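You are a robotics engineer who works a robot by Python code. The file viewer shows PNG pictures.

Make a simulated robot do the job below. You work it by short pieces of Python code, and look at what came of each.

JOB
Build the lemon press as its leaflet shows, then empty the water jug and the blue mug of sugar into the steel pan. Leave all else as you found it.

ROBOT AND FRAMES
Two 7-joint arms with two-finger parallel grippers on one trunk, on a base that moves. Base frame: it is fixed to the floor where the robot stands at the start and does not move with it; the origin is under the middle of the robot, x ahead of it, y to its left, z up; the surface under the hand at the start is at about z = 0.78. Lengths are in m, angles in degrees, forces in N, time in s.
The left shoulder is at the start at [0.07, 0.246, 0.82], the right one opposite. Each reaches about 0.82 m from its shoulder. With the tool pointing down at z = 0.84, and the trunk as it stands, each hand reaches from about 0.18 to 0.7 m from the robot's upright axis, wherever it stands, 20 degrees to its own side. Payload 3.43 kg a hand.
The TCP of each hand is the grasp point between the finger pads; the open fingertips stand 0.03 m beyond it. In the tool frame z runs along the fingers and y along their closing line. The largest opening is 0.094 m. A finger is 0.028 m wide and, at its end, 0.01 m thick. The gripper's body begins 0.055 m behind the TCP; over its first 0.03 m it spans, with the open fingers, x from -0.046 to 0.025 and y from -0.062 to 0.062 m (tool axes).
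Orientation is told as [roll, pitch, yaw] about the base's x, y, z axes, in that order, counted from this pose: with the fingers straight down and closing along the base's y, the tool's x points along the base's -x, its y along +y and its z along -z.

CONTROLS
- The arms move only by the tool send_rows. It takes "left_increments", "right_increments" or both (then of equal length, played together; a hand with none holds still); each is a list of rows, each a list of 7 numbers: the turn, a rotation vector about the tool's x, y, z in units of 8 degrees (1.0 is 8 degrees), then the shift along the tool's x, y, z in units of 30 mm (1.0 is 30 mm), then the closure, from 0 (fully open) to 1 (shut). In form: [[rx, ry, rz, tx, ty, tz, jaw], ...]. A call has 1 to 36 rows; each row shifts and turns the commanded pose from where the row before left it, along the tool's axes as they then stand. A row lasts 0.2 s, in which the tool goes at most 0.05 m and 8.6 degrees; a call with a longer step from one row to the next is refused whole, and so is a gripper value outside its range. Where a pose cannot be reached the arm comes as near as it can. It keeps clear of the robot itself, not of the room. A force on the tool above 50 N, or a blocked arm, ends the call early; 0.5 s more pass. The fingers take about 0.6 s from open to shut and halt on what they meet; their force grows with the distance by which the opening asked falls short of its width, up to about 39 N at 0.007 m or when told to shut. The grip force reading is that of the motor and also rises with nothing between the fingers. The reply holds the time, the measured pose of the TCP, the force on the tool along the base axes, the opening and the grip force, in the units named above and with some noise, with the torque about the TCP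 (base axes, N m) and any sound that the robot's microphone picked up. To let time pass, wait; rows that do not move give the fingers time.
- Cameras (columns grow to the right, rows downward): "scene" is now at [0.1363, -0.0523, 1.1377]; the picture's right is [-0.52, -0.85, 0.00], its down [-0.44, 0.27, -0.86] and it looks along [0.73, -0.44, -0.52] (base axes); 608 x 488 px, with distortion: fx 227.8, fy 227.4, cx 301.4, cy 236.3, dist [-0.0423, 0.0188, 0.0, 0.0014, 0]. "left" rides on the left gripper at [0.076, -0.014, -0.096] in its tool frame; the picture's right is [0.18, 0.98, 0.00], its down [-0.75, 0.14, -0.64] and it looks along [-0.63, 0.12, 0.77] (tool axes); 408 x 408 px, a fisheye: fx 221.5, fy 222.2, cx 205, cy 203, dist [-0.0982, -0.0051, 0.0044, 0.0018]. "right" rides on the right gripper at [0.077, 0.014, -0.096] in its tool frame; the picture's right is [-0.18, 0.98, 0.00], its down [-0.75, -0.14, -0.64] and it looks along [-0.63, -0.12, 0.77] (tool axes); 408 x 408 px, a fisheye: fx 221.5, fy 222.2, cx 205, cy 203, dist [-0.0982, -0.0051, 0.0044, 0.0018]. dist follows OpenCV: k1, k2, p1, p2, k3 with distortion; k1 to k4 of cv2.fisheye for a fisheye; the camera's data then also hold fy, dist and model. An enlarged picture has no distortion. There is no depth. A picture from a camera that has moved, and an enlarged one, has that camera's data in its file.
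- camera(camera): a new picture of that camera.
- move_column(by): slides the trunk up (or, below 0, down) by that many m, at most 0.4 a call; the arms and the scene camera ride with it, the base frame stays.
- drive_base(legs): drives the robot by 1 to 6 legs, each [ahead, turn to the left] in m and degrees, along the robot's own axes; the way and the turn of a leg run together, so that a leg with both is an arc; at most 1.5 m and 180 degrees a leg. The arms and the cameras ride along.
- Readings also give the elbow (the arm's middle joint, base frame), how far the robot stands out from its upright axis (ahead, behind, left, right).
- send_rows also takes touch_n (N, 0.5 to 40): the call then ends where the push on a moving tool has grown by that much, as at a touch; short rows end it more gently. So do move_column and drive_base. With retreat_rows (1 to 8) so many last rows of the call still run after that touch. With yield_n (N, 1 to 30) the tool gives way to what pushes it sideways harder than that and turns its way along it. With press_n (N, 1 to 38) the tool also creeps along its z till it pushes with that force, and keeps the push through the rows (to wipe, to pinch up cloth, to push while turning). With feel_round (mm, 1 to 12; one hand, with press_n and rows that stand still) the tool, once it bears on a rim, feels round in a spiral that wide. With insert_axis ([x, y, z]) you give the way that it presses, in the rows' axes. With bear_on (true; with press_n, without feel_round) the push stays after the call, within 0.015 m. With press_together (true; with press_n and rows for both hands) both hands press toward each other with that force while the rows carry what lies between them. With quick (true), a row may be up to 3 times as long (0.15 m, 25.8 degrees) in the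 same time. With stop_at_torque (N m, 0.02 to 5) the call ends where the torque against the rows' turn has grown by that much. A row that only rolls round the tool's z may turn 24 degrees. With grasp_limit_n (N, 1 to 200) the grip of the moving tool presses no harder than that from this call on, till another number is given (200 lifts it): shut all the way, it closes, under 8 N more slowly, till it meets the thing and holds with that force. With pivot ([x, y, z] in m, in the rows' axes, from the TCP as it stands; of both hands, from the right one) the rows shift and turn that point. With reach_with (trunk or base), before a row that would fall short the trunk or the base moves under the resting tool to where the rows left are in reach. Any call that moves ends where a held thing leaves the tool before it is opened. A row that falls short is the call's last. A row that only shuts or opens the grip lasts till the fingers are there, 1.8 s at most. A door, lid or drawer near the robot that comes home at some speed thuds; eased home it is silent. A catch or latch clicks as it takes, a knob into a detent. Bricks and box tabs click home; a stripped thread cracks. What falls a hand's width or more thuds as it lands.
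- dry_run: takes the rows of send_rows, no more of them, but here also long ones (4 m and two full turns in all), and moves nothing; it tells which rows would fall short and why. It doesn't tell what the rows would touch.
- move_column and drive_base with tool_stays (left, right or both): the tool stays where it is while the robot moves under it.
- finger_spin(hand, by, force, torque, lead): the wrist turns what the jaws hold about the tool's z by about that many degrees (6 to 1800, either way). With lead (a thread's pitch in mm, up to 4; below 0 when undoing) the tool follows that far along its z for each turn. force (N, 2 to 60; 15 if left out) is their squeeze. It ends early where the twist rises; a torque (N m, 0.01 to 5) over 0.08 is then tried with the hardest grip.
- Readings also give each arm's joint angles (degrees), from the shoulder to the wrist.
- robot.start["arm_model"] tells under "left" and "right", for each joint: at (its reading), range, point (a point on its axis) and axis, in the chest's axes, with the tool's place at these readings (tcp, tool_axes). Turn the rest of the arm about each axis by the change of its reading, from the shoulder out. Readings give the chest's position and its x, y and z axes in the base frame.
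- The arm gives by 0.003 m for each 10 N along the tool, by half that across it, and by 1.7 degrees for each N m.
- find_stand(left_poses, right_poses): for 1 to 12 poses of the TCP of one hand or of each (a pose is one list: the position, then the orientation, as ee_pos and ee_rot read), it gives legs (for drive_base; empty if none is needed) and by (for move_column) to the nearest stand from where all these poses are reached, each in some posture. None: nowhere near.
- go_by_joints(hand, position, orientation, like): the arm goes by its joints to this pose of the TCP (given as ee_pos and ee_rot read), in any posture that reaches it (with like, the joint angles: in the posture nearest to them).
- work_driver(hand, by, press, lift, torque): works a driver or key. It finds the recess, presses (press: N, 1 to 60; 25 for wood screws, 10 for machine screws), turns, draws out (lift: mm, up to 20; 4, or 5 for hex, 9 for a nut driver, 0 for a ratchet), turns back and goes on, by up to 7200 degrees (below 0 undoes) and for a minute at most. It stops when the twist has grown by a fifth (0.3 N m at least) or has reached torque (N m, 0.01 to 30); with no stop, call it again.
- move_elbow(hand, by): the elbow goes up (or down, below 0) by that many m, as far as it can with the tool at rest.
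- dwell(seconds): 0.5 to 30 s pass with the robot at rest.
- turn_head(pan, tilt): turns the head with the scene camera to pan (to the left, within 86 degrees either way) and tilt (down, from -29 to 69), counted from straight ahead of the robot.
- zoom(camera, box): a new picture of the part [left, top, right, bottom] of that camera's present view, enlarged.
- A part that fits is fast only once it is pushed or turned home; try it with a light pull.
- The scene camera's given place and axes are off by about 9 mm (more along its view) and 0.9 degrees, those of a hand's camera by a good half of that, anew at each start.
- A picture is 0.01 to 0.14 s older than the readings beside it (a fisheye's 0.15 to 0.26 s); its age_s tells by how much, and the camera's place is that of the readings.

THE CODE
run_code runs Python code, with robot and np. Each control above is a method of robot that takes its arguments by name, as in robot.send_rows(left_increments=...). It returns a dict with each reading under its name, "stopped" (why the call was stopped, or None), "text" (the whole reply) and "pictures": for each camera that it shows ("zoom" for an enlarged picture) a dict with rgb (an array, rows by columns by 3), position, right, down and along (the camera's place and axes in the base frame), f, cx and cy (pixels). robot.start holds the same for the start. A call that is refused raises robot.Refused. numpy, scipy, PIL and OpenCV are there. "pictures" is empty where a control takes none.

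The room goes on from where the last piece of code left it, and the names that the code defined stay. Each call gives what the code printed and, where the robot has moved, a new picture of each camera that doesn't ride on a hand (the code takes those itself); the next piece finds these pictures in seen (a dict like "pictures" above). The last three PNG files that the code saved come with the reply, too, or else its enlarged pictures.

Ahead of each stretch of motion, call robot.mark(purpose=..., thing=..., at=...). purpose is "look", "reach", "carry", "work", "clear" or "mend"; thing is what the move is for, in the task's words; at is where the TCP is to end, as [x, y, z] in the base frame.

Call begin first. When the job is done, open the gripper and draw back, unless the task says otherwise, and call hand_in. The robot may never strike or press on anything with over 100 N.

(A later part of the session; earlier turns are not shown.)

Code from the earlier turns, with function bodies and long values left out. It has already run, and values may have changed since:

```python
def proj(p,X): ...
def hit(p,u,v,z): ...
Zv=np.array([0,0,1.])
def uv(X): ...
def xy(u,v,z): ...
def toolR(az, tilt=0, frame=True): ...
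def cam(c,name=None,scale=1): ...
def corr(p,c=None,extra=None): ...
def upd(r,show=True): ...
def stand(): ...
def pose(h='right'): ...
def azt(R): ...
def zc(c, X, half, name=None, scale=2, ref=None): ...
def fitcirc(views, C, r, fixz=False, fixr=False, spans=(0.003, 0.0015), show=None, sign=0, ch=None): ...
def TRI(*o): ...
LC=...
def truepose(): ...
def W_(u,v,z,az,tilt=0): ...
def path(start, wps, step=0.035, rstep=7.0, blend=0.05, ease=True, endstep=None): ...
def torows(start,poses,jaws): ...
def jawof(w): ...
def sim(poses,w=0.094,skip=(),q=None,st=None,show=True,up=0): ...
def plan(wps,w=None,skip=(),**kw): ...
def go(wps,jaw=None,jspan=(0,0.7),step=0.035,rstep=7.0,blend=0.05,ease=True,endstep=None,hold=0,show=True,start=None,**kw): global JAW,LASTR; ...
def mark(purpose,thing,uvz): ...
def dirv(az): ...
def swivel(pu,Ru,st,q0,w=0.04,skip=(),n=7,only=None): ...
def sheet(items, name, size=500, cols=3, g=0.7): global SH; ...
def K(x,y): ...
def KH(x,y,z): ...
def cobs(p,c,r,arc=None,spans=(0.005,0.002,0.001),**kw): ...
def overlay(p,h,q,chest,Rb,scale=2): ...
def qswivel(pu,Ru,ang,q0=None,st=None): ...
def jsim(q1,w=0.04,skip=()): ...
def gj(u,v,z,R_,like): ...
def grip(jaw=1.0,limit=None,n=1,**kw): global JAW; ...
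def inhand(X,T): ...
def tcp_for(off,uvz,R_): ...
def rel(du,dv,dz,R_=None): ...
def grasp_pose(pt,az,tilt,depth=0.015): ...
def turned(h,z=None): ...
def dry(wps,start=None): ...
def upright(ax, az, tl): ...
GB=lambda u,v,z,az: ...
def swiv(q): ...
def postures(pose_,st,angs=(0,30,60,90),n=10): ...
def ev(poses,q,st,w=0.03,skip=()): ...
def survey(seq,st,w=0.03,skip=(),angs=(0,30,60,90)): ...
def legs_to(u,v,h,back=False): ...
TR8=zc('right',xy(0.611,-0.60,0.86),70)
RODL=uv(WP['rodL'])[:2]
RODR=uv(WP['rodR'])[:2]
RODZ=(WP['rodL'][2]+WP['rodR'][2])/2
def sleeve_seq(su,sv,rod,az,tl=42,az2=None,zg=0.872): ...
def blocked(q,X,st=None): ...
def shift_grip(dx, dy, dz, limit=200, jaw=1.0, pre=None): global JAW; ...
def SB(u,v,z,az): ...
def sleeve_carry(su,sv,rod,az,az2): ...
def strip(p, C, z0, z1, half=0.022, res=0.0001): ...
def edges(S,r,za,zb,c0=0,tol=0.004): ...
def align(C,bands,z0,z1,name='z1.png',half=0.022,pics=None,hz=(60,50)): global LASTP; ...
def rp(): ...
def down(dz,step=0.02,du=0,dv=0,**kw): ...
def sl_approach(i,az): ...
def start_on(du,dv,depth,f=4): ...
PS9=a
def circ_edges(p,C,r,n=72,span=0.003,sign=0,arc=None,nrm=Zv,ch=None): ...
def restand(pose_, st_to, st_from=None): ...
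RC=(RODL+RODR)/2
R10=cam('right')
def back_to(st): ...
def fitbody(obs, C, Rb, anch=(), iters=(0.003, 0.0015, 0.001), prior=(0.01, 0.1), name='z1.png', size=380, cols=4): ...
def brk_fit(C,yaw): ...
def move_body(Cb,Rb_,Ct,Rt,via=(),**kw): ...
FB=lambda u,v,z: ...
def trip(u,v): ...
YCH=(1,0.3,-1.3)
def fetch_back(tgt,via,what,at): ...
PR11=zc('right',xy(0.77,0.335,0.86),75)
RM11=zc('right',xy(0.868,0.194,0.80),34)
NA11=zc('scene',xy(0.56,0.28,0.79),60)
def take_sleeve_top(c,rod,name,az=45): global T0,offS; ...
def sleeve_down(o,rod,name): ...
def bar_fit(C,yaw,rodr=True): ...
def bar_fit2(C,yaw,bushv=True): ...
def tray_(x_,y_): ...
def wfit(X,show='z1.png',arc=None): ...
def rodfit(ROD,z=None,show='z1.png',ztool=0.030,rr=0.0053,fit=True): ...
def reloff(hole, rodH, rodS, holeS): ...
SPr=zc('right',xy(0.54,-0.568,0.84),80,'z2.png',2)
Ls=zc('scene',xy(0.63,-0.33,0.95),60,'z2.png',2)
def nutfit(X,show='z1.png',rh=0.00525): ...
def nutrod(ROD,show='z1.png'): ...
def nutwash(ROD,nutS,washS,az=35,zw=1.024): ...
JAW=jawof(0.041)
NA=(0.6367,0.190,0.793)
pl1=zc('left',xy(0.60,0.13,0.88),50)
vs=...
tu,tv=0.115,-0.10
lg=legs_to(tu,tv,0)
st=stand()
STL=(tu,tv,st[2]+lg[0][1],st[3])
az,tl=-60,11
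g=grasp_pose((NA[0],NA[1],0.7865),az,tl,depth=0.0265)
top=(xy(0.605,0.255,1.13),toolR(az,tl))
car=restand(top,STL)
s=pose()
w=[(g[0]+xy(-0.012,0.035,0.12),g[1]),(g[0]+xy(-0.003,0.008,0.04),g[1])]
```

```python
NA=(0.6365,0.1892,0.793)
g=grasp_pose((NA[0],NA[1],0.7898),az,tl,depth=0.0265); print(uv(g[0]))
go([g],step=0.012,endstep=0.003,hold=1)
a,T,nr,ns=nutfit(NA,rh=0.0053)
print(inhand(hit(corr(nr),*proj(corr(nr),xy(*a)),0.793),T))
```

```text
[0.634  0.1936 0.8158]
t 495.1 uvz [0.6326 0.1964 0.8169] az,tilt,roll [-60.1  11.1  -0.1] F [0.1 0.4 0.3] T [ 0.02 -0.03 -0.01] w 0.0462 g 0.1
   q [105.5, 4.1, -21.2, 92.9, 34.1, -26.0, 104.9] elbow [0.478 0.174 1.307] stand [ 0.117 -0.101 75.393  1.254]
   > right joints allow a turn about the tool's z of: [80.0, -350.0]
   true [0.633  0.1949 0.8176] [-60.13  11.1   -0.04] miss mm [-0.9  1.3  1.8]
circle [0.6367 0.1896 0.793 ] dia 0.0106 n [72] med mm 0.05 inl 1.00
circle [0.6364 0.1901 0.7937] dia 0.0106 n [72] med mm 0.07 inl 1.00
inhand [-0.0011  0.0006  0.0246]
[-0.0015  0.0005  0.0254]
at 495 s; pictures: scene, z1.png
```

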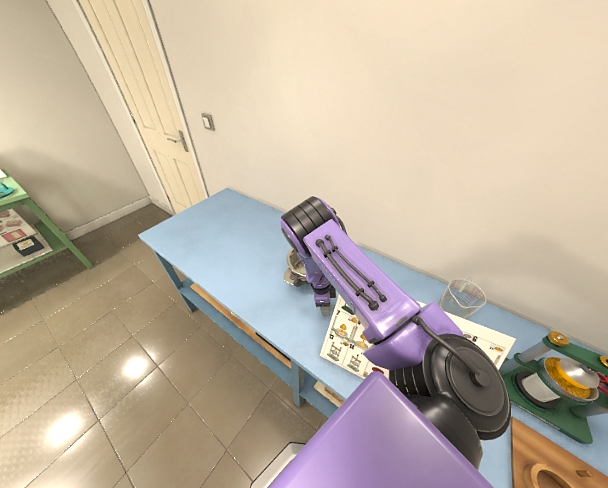

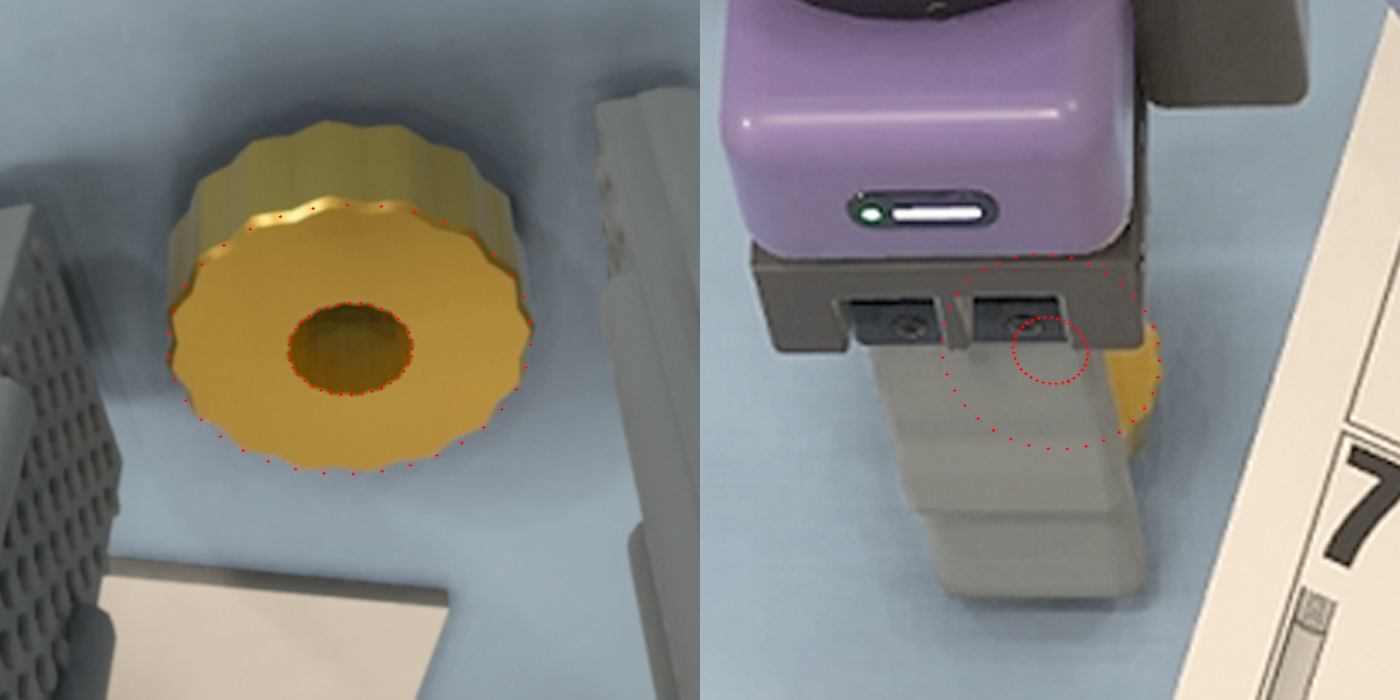

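```python
dd=T[1].T@np.array([0,0,-0.0025])+np.array([-0.0005,0.0004,0])
shift_grip(*dd,limit=20)
T=truepose(); a,T,nr,ns=nutfit(uv(T[0]+T[1]@np.array([-0.001,0,0.0225])),rh=0.0053)
NOFF=inhand(hit(corr(nr),*proj(corr(nr),xy(*a)),0.7933),T); NAX=T[1].T@Zv; print(NOFF,NAX)
NREF=nr
```

```text
t 496.8 uvz [0.6338 0.1948 0.8146] az,tilt,roll [-59.6  10.7  -0. ] F [-0.2  0.5  0.2] T [-0.01  0.01 -0.03] w 0.0308 g 20.2
   q [105.3, 4.8, -20.8, 92.7, 33.9, -25.5, 104.0] elbow [0.478 0.173 1.301] stand [ 0.117 -0.101 75.393  1.254]
   > right joints allow a turn about the tool's z of: [80.0, -350.0]
circle [0.6375 0.1885 0.7936] dia 0.0106 n [72] med mm 0.09 inl 1.00
circle [0.6368 0.1903 0.7956] dia 0.0106 n [72] med mm 0.05 inl 1.00
inhand [-0.0007  0.0001  0.0204]
[-0.0024 -0.0002  0.023 ] [-0.1864 -0.0031 -0.9825]
at 497 s; pictures: scene, z1.png
```

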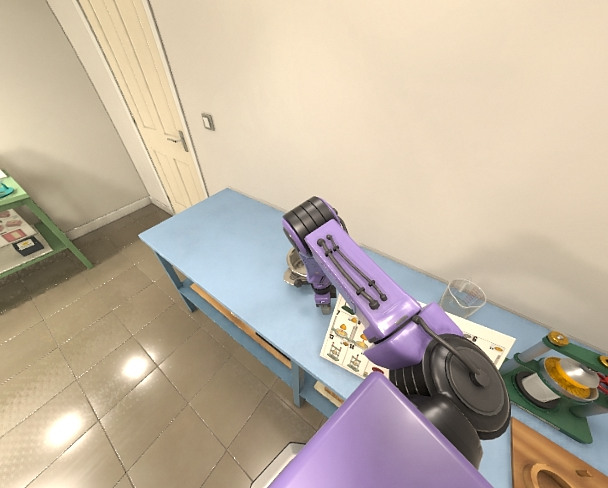

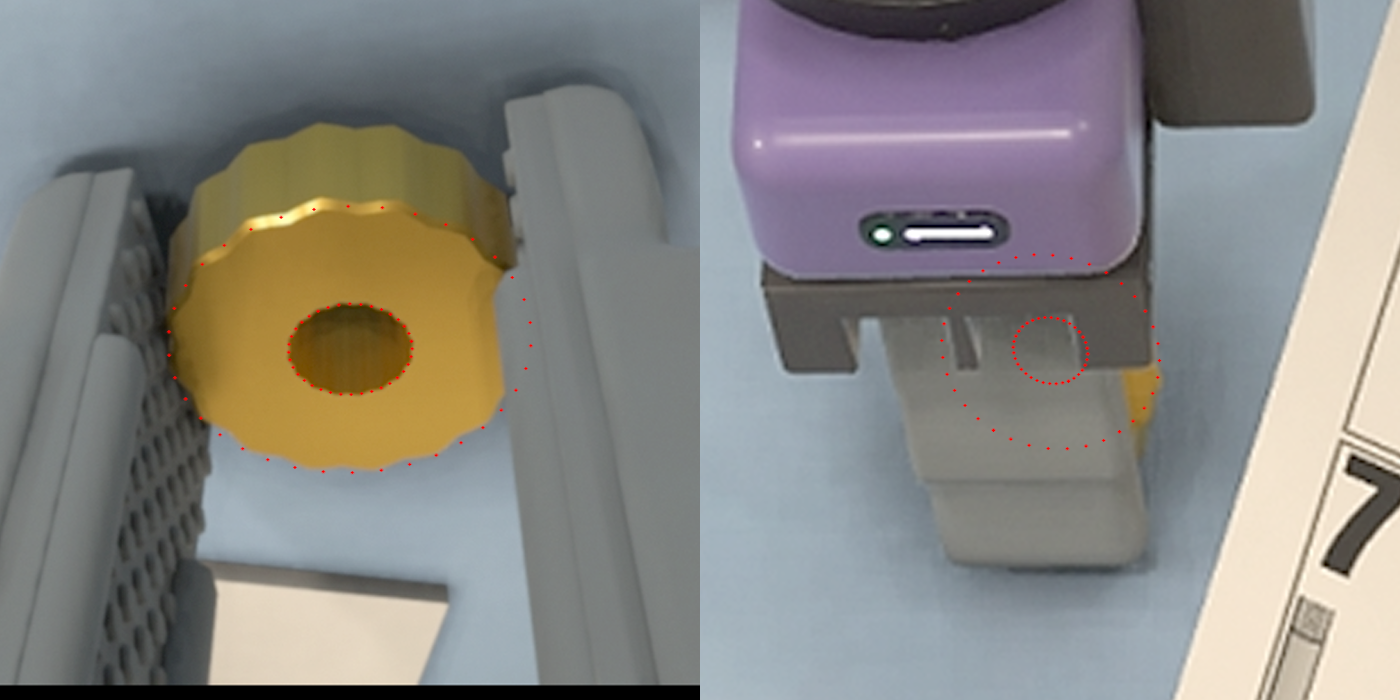

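```python
NOFF=np.array([-0.0016,-0.0001,0.0218])
Rn=upright(NAX,12,10.7)
tgt=tcp_for(NOFF,(RODR[0]-0.0005,RODR[1],1.105),Rn)
s=pose()
fetch_back(tgt,[(s[0]+xy(-0.003,0.008,0.04),s[1]),(s[0]+xy(-0.014,0.045,0.16),s[1]),(s[0]+xy(0,0.06,0.28),toolR(-30,10.7))],'knurled nut',(*RODR,1.065))
def nutrod(ROD,show='z1.png',nax=None):
    nax=NAX if nax is None else nax
    T=truepose(); H=T[0]+T[1]@NOFF; z=RODZ
    pr=zc('right',(H+xy(*ROD,z))/2,40); ps=zc('scene',xy(*ROD,z+0.015),38)
    b=uv(H); kb=uv(T[0]+T[1]@(NOFF-nax*0.011))
    sheet([(pr,(b+[*ROD,z])/2,0.034,[(*ROD,z,0.00375),(*b,0.0053),(*b,0.0157)]),(ps,(*ROD,z+0.02),0.045,[(*ROD,z,0.00375),(*b,0.0053),(*b,0.0157),(*kb,0.0157)])],show,size=700,cols=2)
    print('axis lean',np.degrees(uv(T[1]@nax)[:2]).round(2),'nut',b.round(4))
    return b,T,pr,ps
b,T,pr,ps=nutrod(RODR)
```

```text
car [0.7353 0.2698 1.1261] [63.0507 10.7438 -0.179 ]
sim n 25 err 0.000 q [156.  31. -16.  90.  -8. -56.  11.] elbow [ 0.557 -0.013  1.465] [('body-pan', 0.024, 0), ('fing-leafstand', 0.027, 0), ('body-leaflet', 0.031, 0), ('cam-leaflet', 0.041, 0)]
dry: every row is in reach
[[-0.1843920280272442, 0], [0, -51.05081432078248]]
t 506.4 uvz [ 0.7444 -0.5273  1.1254] az,tilt,roll [11.7 10.9 -0.2] F [ 0.1 -0.3 -0.7] T [0.   0.04 0.04] w 0.0308 g 20.3
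   q [156.2, 30.8, -16.2, 90.8, -8.3, -54.9, 11.0] elbow [ 0.415 -0.565  1.465] stand [ 0.069 -0.279 24.371  1.254]
axis lean [-0.26  0.02] nut [ 0.7519 -0.5264  1.1043]
at 506 s; pictures: scene, z1.png
```

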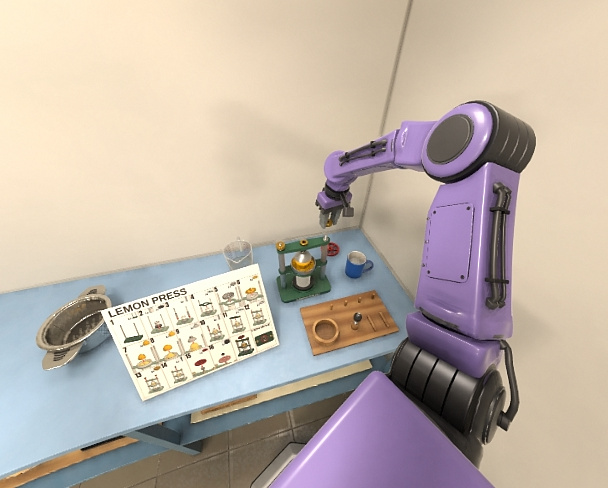

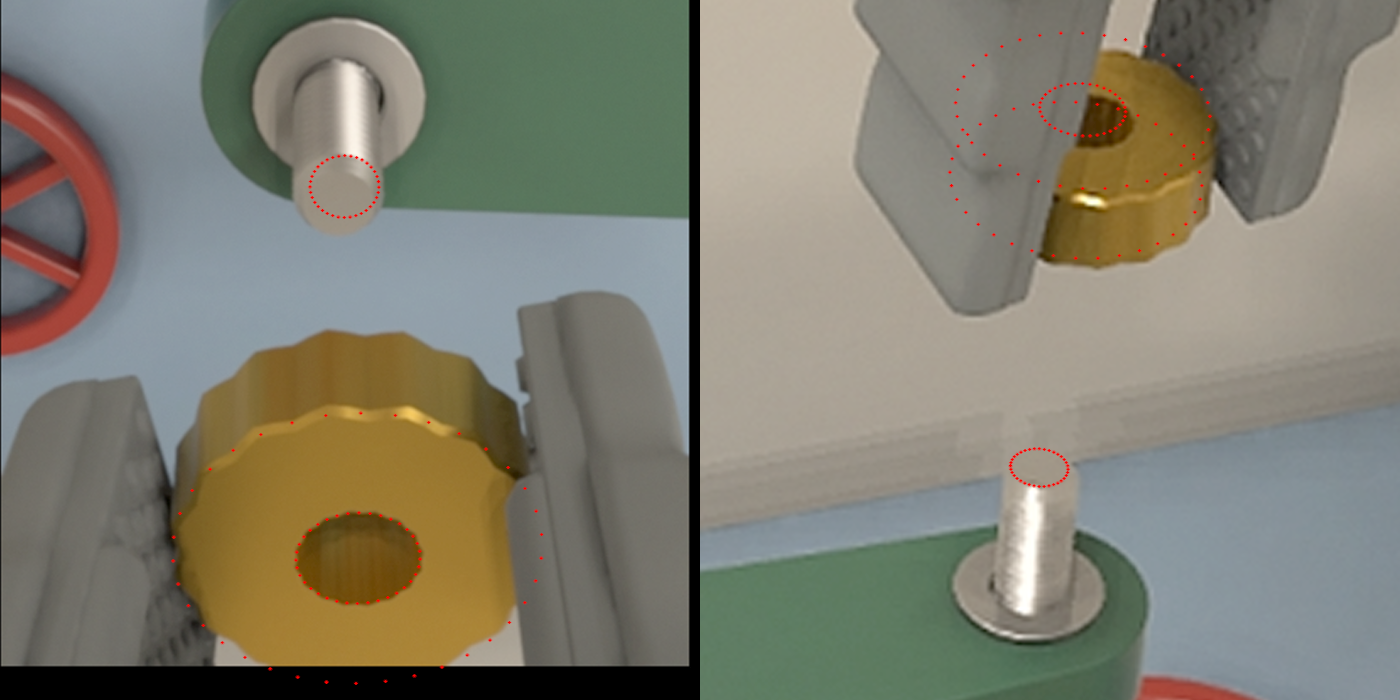

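```python
b2=KH(358.5,558,b[2]); print(KH(338,203,RODZ)-b2)
d=reloff(b2,K(338,203),K(1041,468),K(1090,121))
assert np.linalg.norm(d[:2])<0.005
down(-d[2]-0.0141-0.004,step=0.014,du=d[0],dv=d[1],endstep=0.003,hold=1)
b,T,pr,ps=nutrod(RODR)
```

```text
[ 0.0044 -0.0004 -0.0608]
rel mm [  5.   -0.4 -61.8] resid px [0.8 0.7]
Traceback (most recent call last):
  File "code193", line 4, in <module>
    assert np.linalg.norm(d[:2])<0.005
           ^^^^^^^^^^^^^^^^^^^^^^^^^^^
AssertionError
at 506 s; pictures: none, as the robot has not moved
```

```python
down(-d[2]-0.0141-0.005,step=0.014,du=0.0042,dv=d[1],endstep=0.003,hold=1)
b,T,pr,ps=nutrod(RODR)
```

```text
t 508.2 uvz [ 0.7488 -0.5281  1.0823] az,tilt,roll [11.6 10.9 -0.3] F [ 0.3  1.4 -1.2] T [ 0.02 -0.   -0.02] w 0.0308 g 20.0
   q [150.6, 32.4, -15.4, 90.5, -10.3, -48.8, 9.1] elbow [ 0.434 -0.563  1.448] stand [ 0.069 -0.279 24.377  1.254]
   > right joints allow a turn about the tool's z of: [200.0, -220.0]
   true [ 0.7512 -0.5279  1.0812] [11.67 10.97 -0.23] miss mm [ 2.6 -0.3 -1.6]
axis lean [-0.23  0.  ] nut [ 0.7568 -0.527   1.0601]
at 508 s; pictures: scene, z1.png
```

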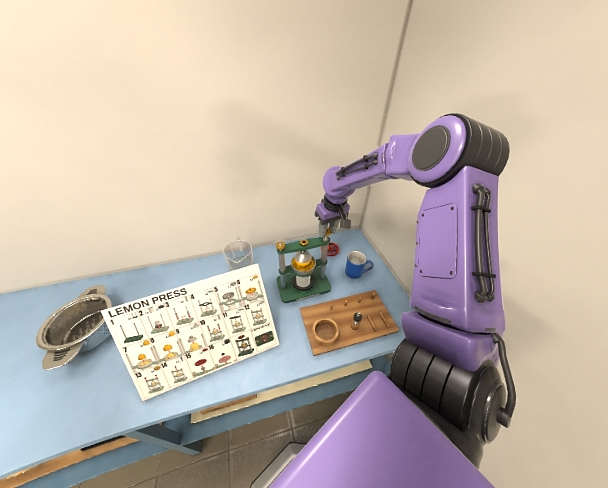

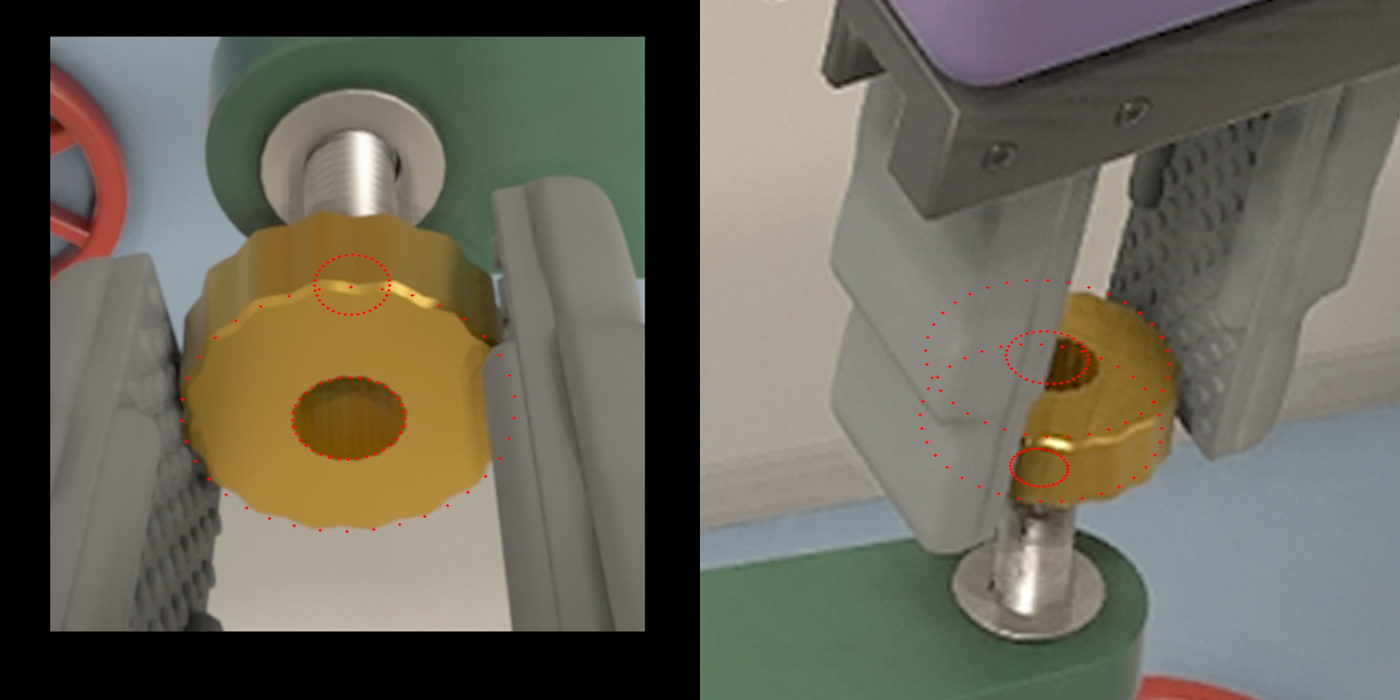

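```python
d=nutwash(RODR,K(1056,365),K(1028.5,589),az=12)
```

```text
circle [ 0.7545 -0.5254  1.024 ] dia 0.0200 n [32] med mm 0.02 inl 1.00
circle [ 0.7568 -0.5269  1.0601] dia 0.0108 n [72] med mm 0.06 inl 1.00
fixed z [ -2.3   1.5 -36.1] inhand [-0.0016 -0.      0.0218]
rel mm [ -1.3   1.5 -37.5] resid px [-0.2 -0.2]
at 508 s; pictures: none, as the robot has not moved
```

```python
s=pose()
go([(s[0]+xy(-0.0012,0.0012,-0.001),s[1]),(s[0]+xy(-0.0012,0.0012,-0.0025),s[1])],step=0.0015,ease=False,blend=0,start=s,hold=1)
b,T,pr,ps=nutrod(RODR)
```

```text
t 509.1 uvz [ 0.7471 -0.5251  1.0799] az,tilt,roll [11.6 11.  -0.3] F [ 0.3  0.6 -1.1] T [-0.02 -0.01 -0.02] w 0.0308 g 19.4
   q [150.5, 32.2, -15.4, 90.9, -10.4, -48.3, 9.2] elbow [ 0.429 -0.56   1.448] stand [ 0.069 -0.278 24.377  1.254]
   > right joints allow a turn about the tool's z of: [200.0, -220.0]
   true [ 0.7481 -0.5254  1.0806] [11.64 10.96 -0.16] miss mm [0.5 1.5 0.8]
axis lean [-0.2  -0.06] nut [ 0.7538 -0.5244  1.0595]
at 509 s; pictures: scene, z1.png
```

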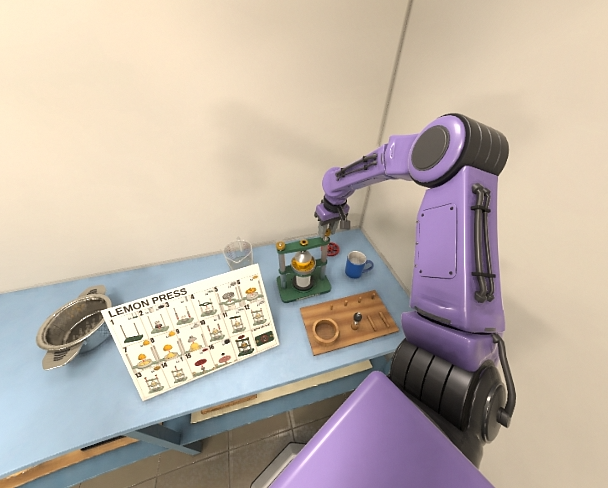

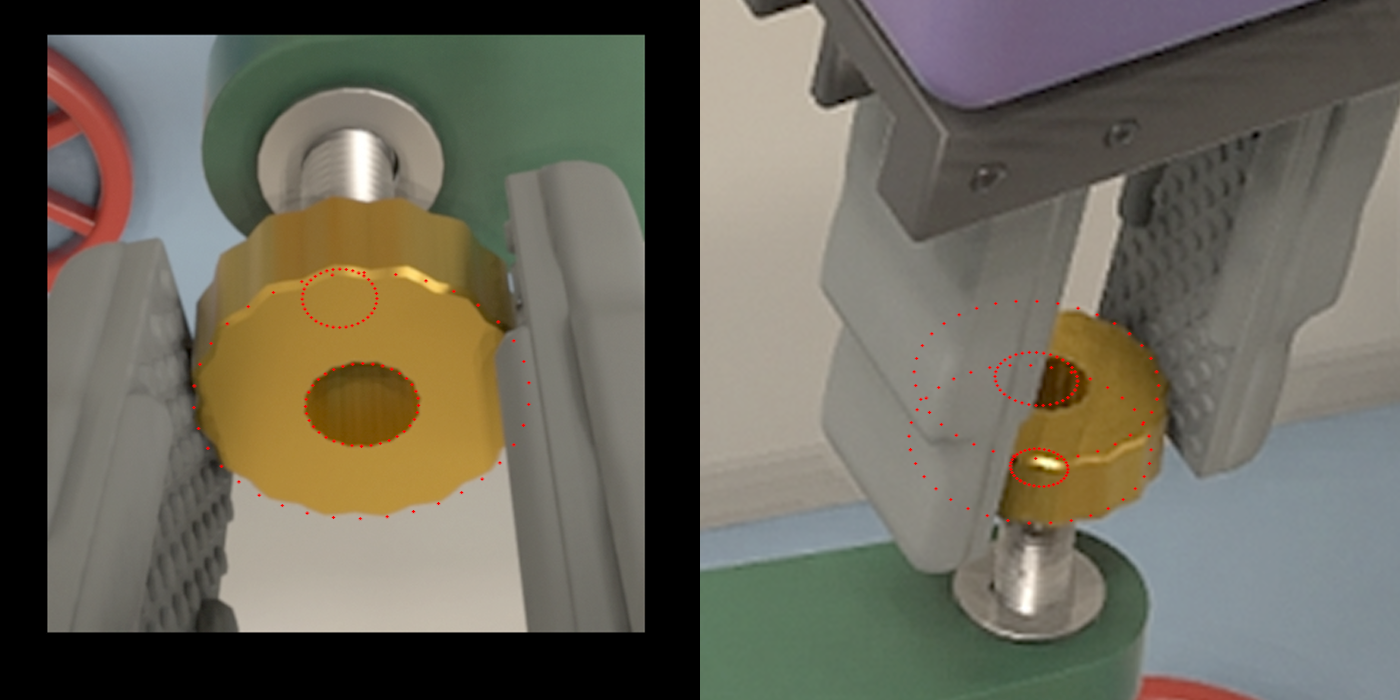

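```python
d=nutwash(RODR,K(1046,383),K(1028.5,589),az=12)
assert np.linalg.norm(d[:2])<0.0012
r=start_on(d[0]*0.5,(d[1]-0.00025)*0.5,0.017,f=3)
b,T,pr,ps=nutrod(RODR)
```

```text
circle [ 0.7527 -0.5246  1.024 ] dia 0.0200 n [32] med mm 0.02 inl 1.00
circle [ 0.7537 -0.5244  1.0595] dia 0.0108 n [72] med mm 0.07 inl 1.00
fixed z [ -1.   -0.2 -35.5] inhand [-0.0016 -0.0001  0.0218]
rel mm [ -1.   -0.2 -35.4] resid px [0.6 0.7]
t 510.1 uvz [ 0.7478 -0.5246  1.0779] az,tilt,roll [11.6 11.  -0.3] F [-0.2 -1.4  0. ] T [-0.01  0.01 -0.03] w 0.0308 g 19.4
   q [150.6, 32.0, -15.5, 91.2, -10.5, -48.0, 9.1] elbow [ 0.429 -0.56   1.448] stand [ 0.07  -0.279 24.371  1.254]
   STOPPED: stopped in row 2 (right hand): the force on the tool changed by as much as was asked; the commanded pose now lies on the row's line, as far along as the tool got
   > right joints allow a turn about the tool's z of: [200.0, -220.0]
   > stopped in row 2 (right hand): the force on the tool changed by as much as was asked; the commanded pose now lies on the row's line, as far along as the tool got
   true [ 0.7486 -0.5267  1.0796] [11.61 10.96 -0.42] miss mm [ 2.  -1.4 16.7]
axis lean [-0.26  0.19] nut [ 0.7542 -0.5258  1.0585]
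at 510 s; pictures: scene, z1.png
```

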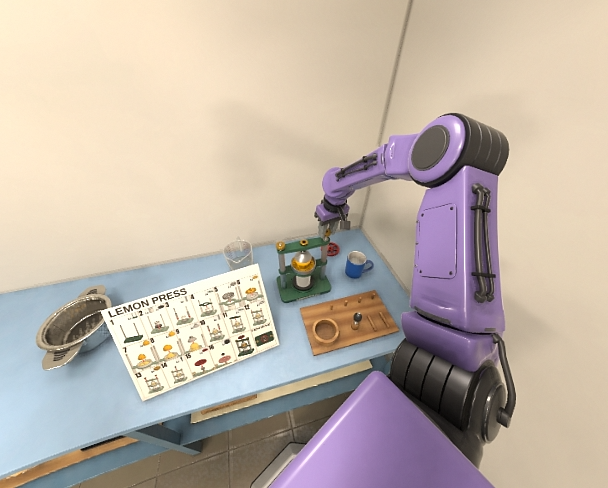

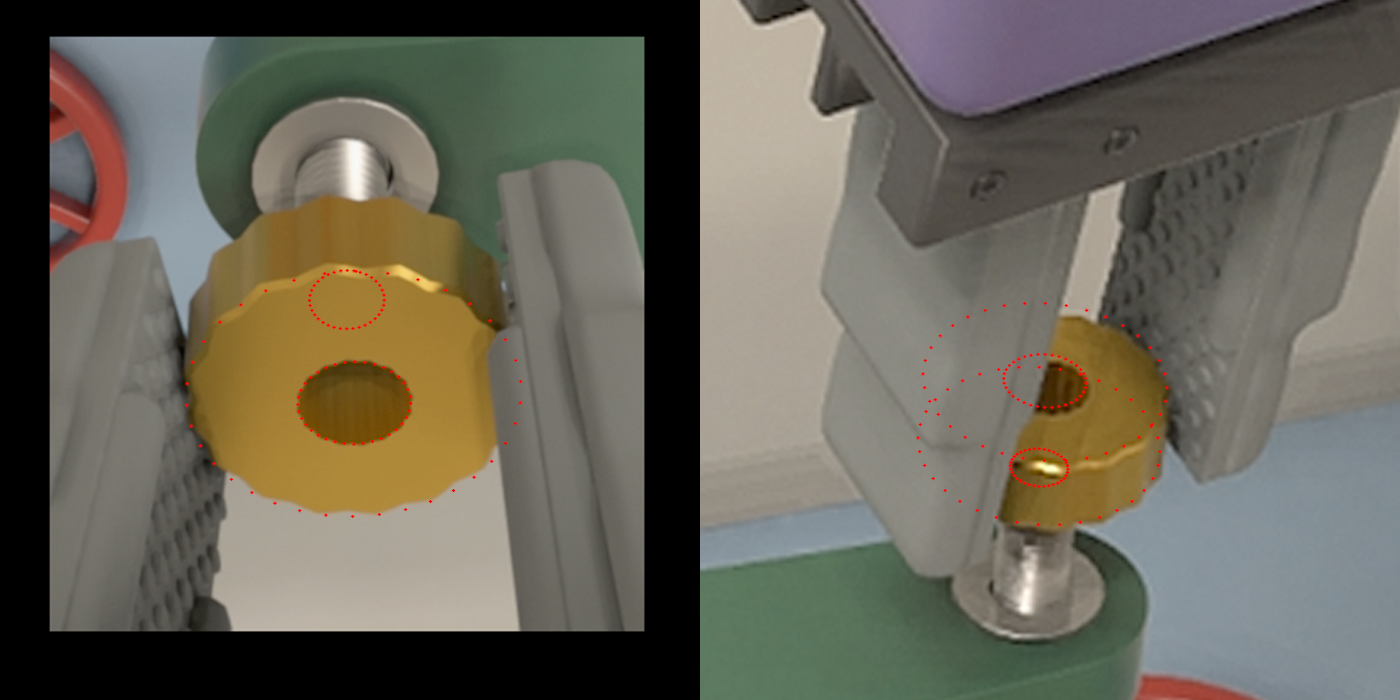

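```python
d=nutwash(RODR,K(1046,388),K(1028.5,589),az=12)
mark('work','knurled nut',(*RODR,1.065))
ax=[float(v) for v in -(pose()[1].T@Zv)]
r=robot.send_rows(right_increments=[[0,0,0,0,0,0,1.0]]*8,press_n=5,feel_round=2,insert_axis=ax); upd(r); print(r['text'][-330:])
b,T,pr,ps=nutrod(RODR)
```

```text
circle [ 0.7538 -0.5259  1.024 ] dia 0.0200 n [32] med mm 0.04 inl 1.00
circle [ 0.7542 -0.5258  1.0585] dia 0.0108 n [72] med mm 0.07 inl 1.00
fixed z [ -0.4  -0.1 -34.5] inhand [-0.0016 -0.      0.0218]
rel mm [ -0.2  -0.1 -34.9] resid px [-0.1 -0.1]
t 514.7 uvz [ 0.7481 -0.5263  1.066 ] az,tilt,roll [11.6 10.9 -0.3] F [-2.7  0.4  0. ] T [-0.01 -0.03 -0.06] w 0.0308 g 20.1
   q [148.6, 32.7, -15.1, 90.6, -10.8, -46.4, 8.4] elbow [ 0.438 -0.56   1.441] stand [ 0.069 -0.279 24.377  1.253]
   STOPPED: stopped in row 8 (right hand): it sank and bears again, or is held from two sides; the commanded pose is now the measured one
   > right joints allow a turn about the tool's z of: [210.0, -220.0]
   > the right tool went since the first touch: [0.0005, -0.0009, -0.0131]
   > stopped in row 8 (right hand): it sank and bears again, or is held from two sides; the commanded pose is now the measured one
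]
stands out: [0.588, 0.272, 0.446, 0.555]
chest position: [-0.036, -0.285, 1.2528]
chest axes: [[0.9983, 0.0589, 0.0003], [-0.0589, 0.9983, -0.0002], [-0.0003, 0.0002, 1.0]]
head pan, tilt: [-39.9, 41.9]
stopped in row 8 (right hand): it sank and bears again, or is held from two sides; the commanded pose is now the measured one
axis lean [-0.16  0.09] nut [ 0.7545 -0.5253  1.0452]
at 515 s; pictures: scene, z1.png
```

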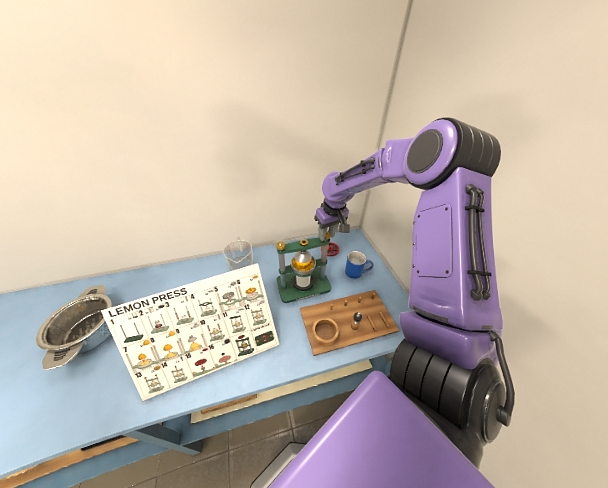

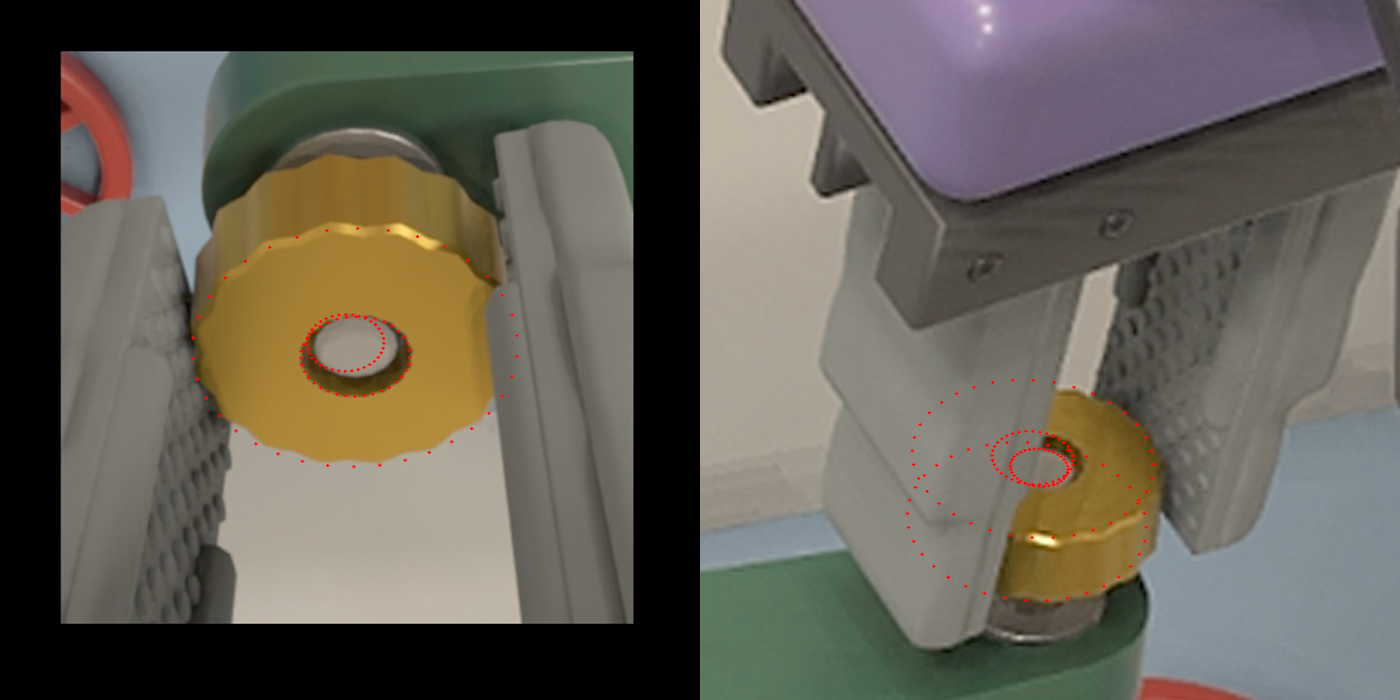

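```python
grip(jawof(0.043))
s=pose(); Nc=s[0]+s[1]@NOFF
R2=toolR(45,0); NOFF=np.array([0,0,0.0195]); NAX=np.array([0,0,-1.0])
go([(Nc-R2@NOFF,R2)],start=s,rstep=6,endstep=0.008,hold=1)
b,T,pr,ps=nutrod(RODR)
```

```text
t 515.5 uvz [ 0.7499 -0.5266  1.0645] az,tilt,roll [11.6 10.9 -0.3] F [ 0.1  0.5 -0.3] T [ 0.01 -0.03 -0.02] w 0.0428 g 0.0
   q [148.4, 32.7, -15.0, 90.4, -10.7, -46.4, 8.3] elbow [ 0.437 -0.562  1.439] stand [ 0.07  -0.28  24.382  1.253]
   > right joints allow a turn about the tool's z of: [210.0, -220.0]
t 517.7 uvz [ 0.7548 -0.5243  1.0635] az,tilt,roll [45.1 -0.1 -0.1] F [-0.8  0.1 -0.1] T [ 0.03 -0.01  0.01] w 0.0428 g 0.1
   q [140.8, 38.3, -4.4, 78.3, -11.7, -68.1, -14.5] elbow [ 0.458 -0.57   1.408] stand [ 0.07  -0.28  24.377  1.253]
   > right joints allow a turn about the tool's z of: [220.0, -180.0]
   true [ 0.7557 -0.5264  1.0645] [44.96  0.09  0.02] miss mm [ 0.1 -0.7  1.6]
axis lean [-0.05 -0.08] nut [ 0.7557 -0.5263  1.045 ]
at 518 s; pictures: scene, z1.png
```

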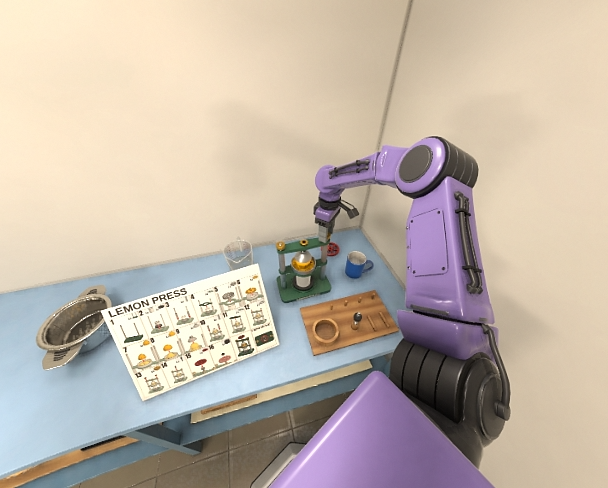

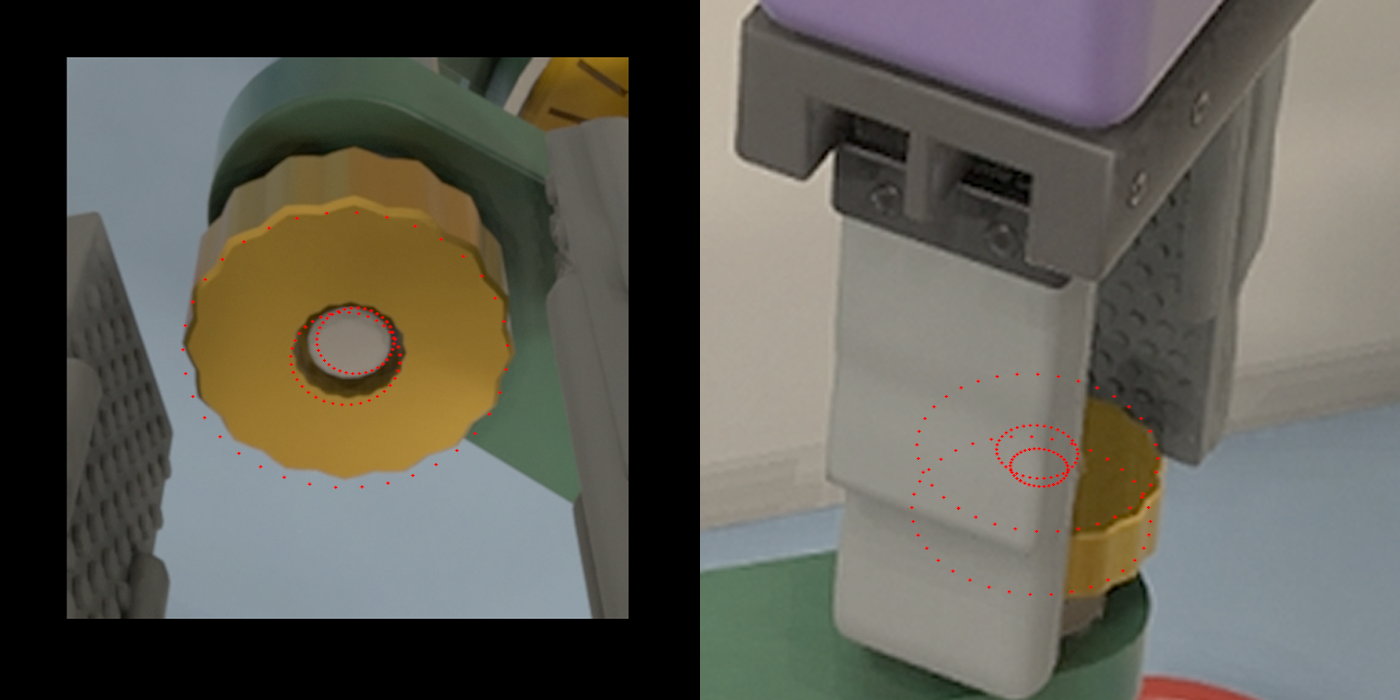

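```python
r=robot.send_rows(right_increments=[[0,0,0,0.0007/0.03,0.0002/0.03,0,JAW]],grasp_limit_n=200); upd(r,False)
for i in range(2):
    r=robot.finger_spin(hand='right',by=1800 if i==0 else 900,force=15,torque=0.25,lead=1.5); upd(r)
    if r.get('stopped'): break
b,T,pr,ps=nutrod(RODR)
```

```text
t 580.2 uvz [ 0.7549 -0.5246  1.0584] az,tilt,roll [-154.9   -0.7   -0.1] F [ 0.2 -1.1 -0.1] T [ 0.   -0.01 -0.04] w 0.0478 g 0.1
   q [127.9, 7.0, -37.7, 79.1, 49.1, -66.6, 149.6] elbow [ 0.474 -0.424  1.411] stand [ 0.07  -0.279 24.377  1.253]
   > fingers rolled: 1100.0
   > strokes: 7
t 630.8 uvz [ 0.753  -0.5235  1.0568] az,tilt,roll [6.7 0.4 0.3] F [0.  0.  0.3] T [-0.02 -0.03  0.01] w 0.0477 g 0.1
   q [138.6, 28.6, -14.5, 79.2, 4.1, -62.2, 12.1] elbow [ 0.465 -0.528  1.422] stand [ 0.07  -0.28  24.377  1.253]
   STOPPED: the twist at the wrist rose to the torque asked for
   > fingers rolled: 371.0
   > strokes: 6
   > stopped: the twist at the wrist rose to the torque asked for
axis lean [-0.35 -0.25] nut [ 0.7546 -0.5256  1.037 ]
at 631 s; pictures: scene, z1.png
```

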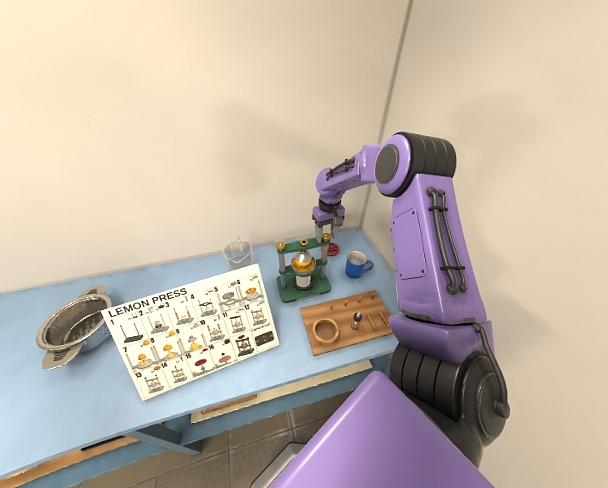

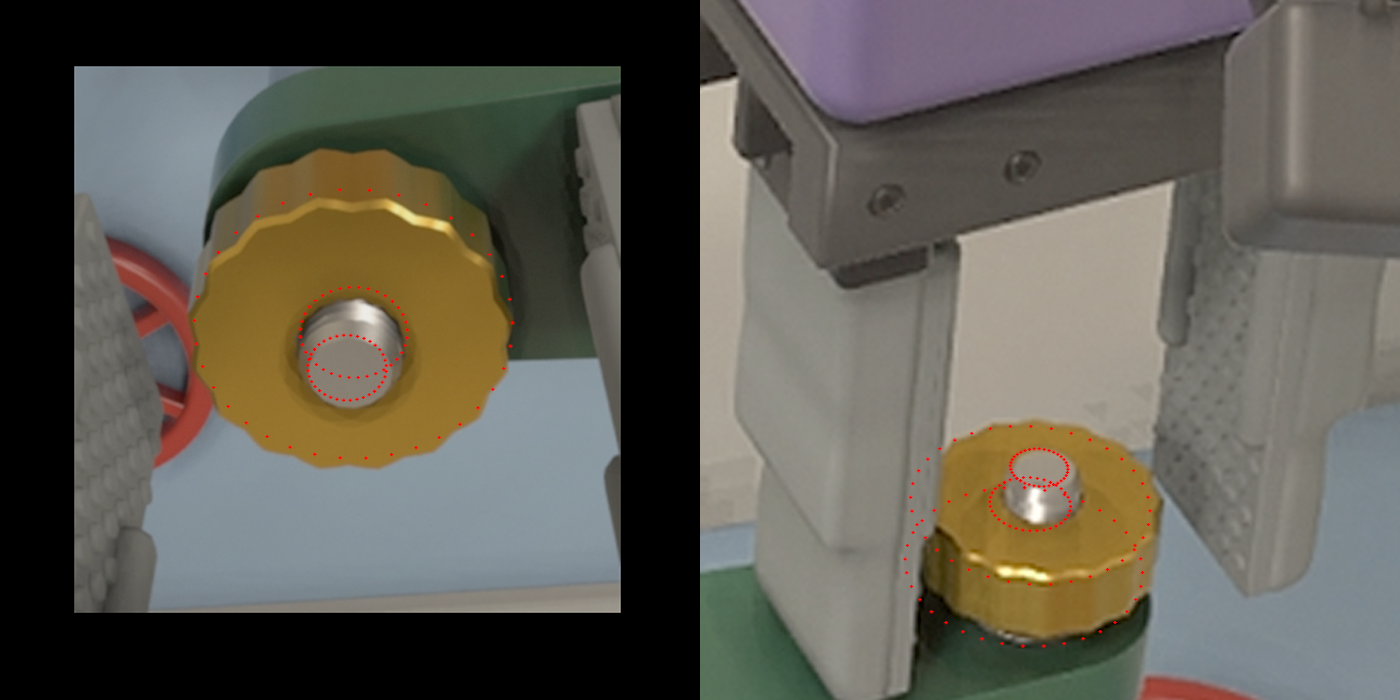

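```python
SP=(0.5240,-0.5712)
sp1=zc('scene',xy(*SP,0.84),38)
cs=lambda: [(*SP,0.8832,0.004),(*SP,0.858,0.016),(*SP,0.842,0.016),(*SP,0.818,0.014),(*SP,0.788,0.014)]
bu=zc('right',xy(*RC,1.03),40); bs=zc('scene',xy(*RC,1.01),38)
BU,rb=fitcirc([bu,bs],(0.752,-0.445,1.030),0.014,ch=YCH,fixr=True); BH,rbh=fitcirc([bu,bs],BU,0.0065,spans=(0.002,0.001))
sheet([(sp1,(*SP,0.84),0.05,cs()),(SPr,(*SP,0.85),0.04,cs()),(PS9,(*SP,0.84),0.05,cs()),(bs,(*RC,1.015),0.04,[(*BU,0.014),(*BH,rbh)]),(bu,BU,0.03,[(*BU,0.014),(*BH,rbh)]),(TR8,(*SP,0.84),0.05,cs())],'z1.png',size=560)
lf=zc('scene',xy(0.535,-0.12,0.83),42,'z2.png',2)
```

```text
circle [ 0.7523 -0.4448  1.0293] dia 0.0280 n [72, 58] med mm 0.19 inl 0.66
circle [ 0.7523 -0.4448  1.0301] dia 0.0129 n [72, 30] med mm 0.06 inl 0.87
at 631 s; pictures: z1.png, z2.png
```

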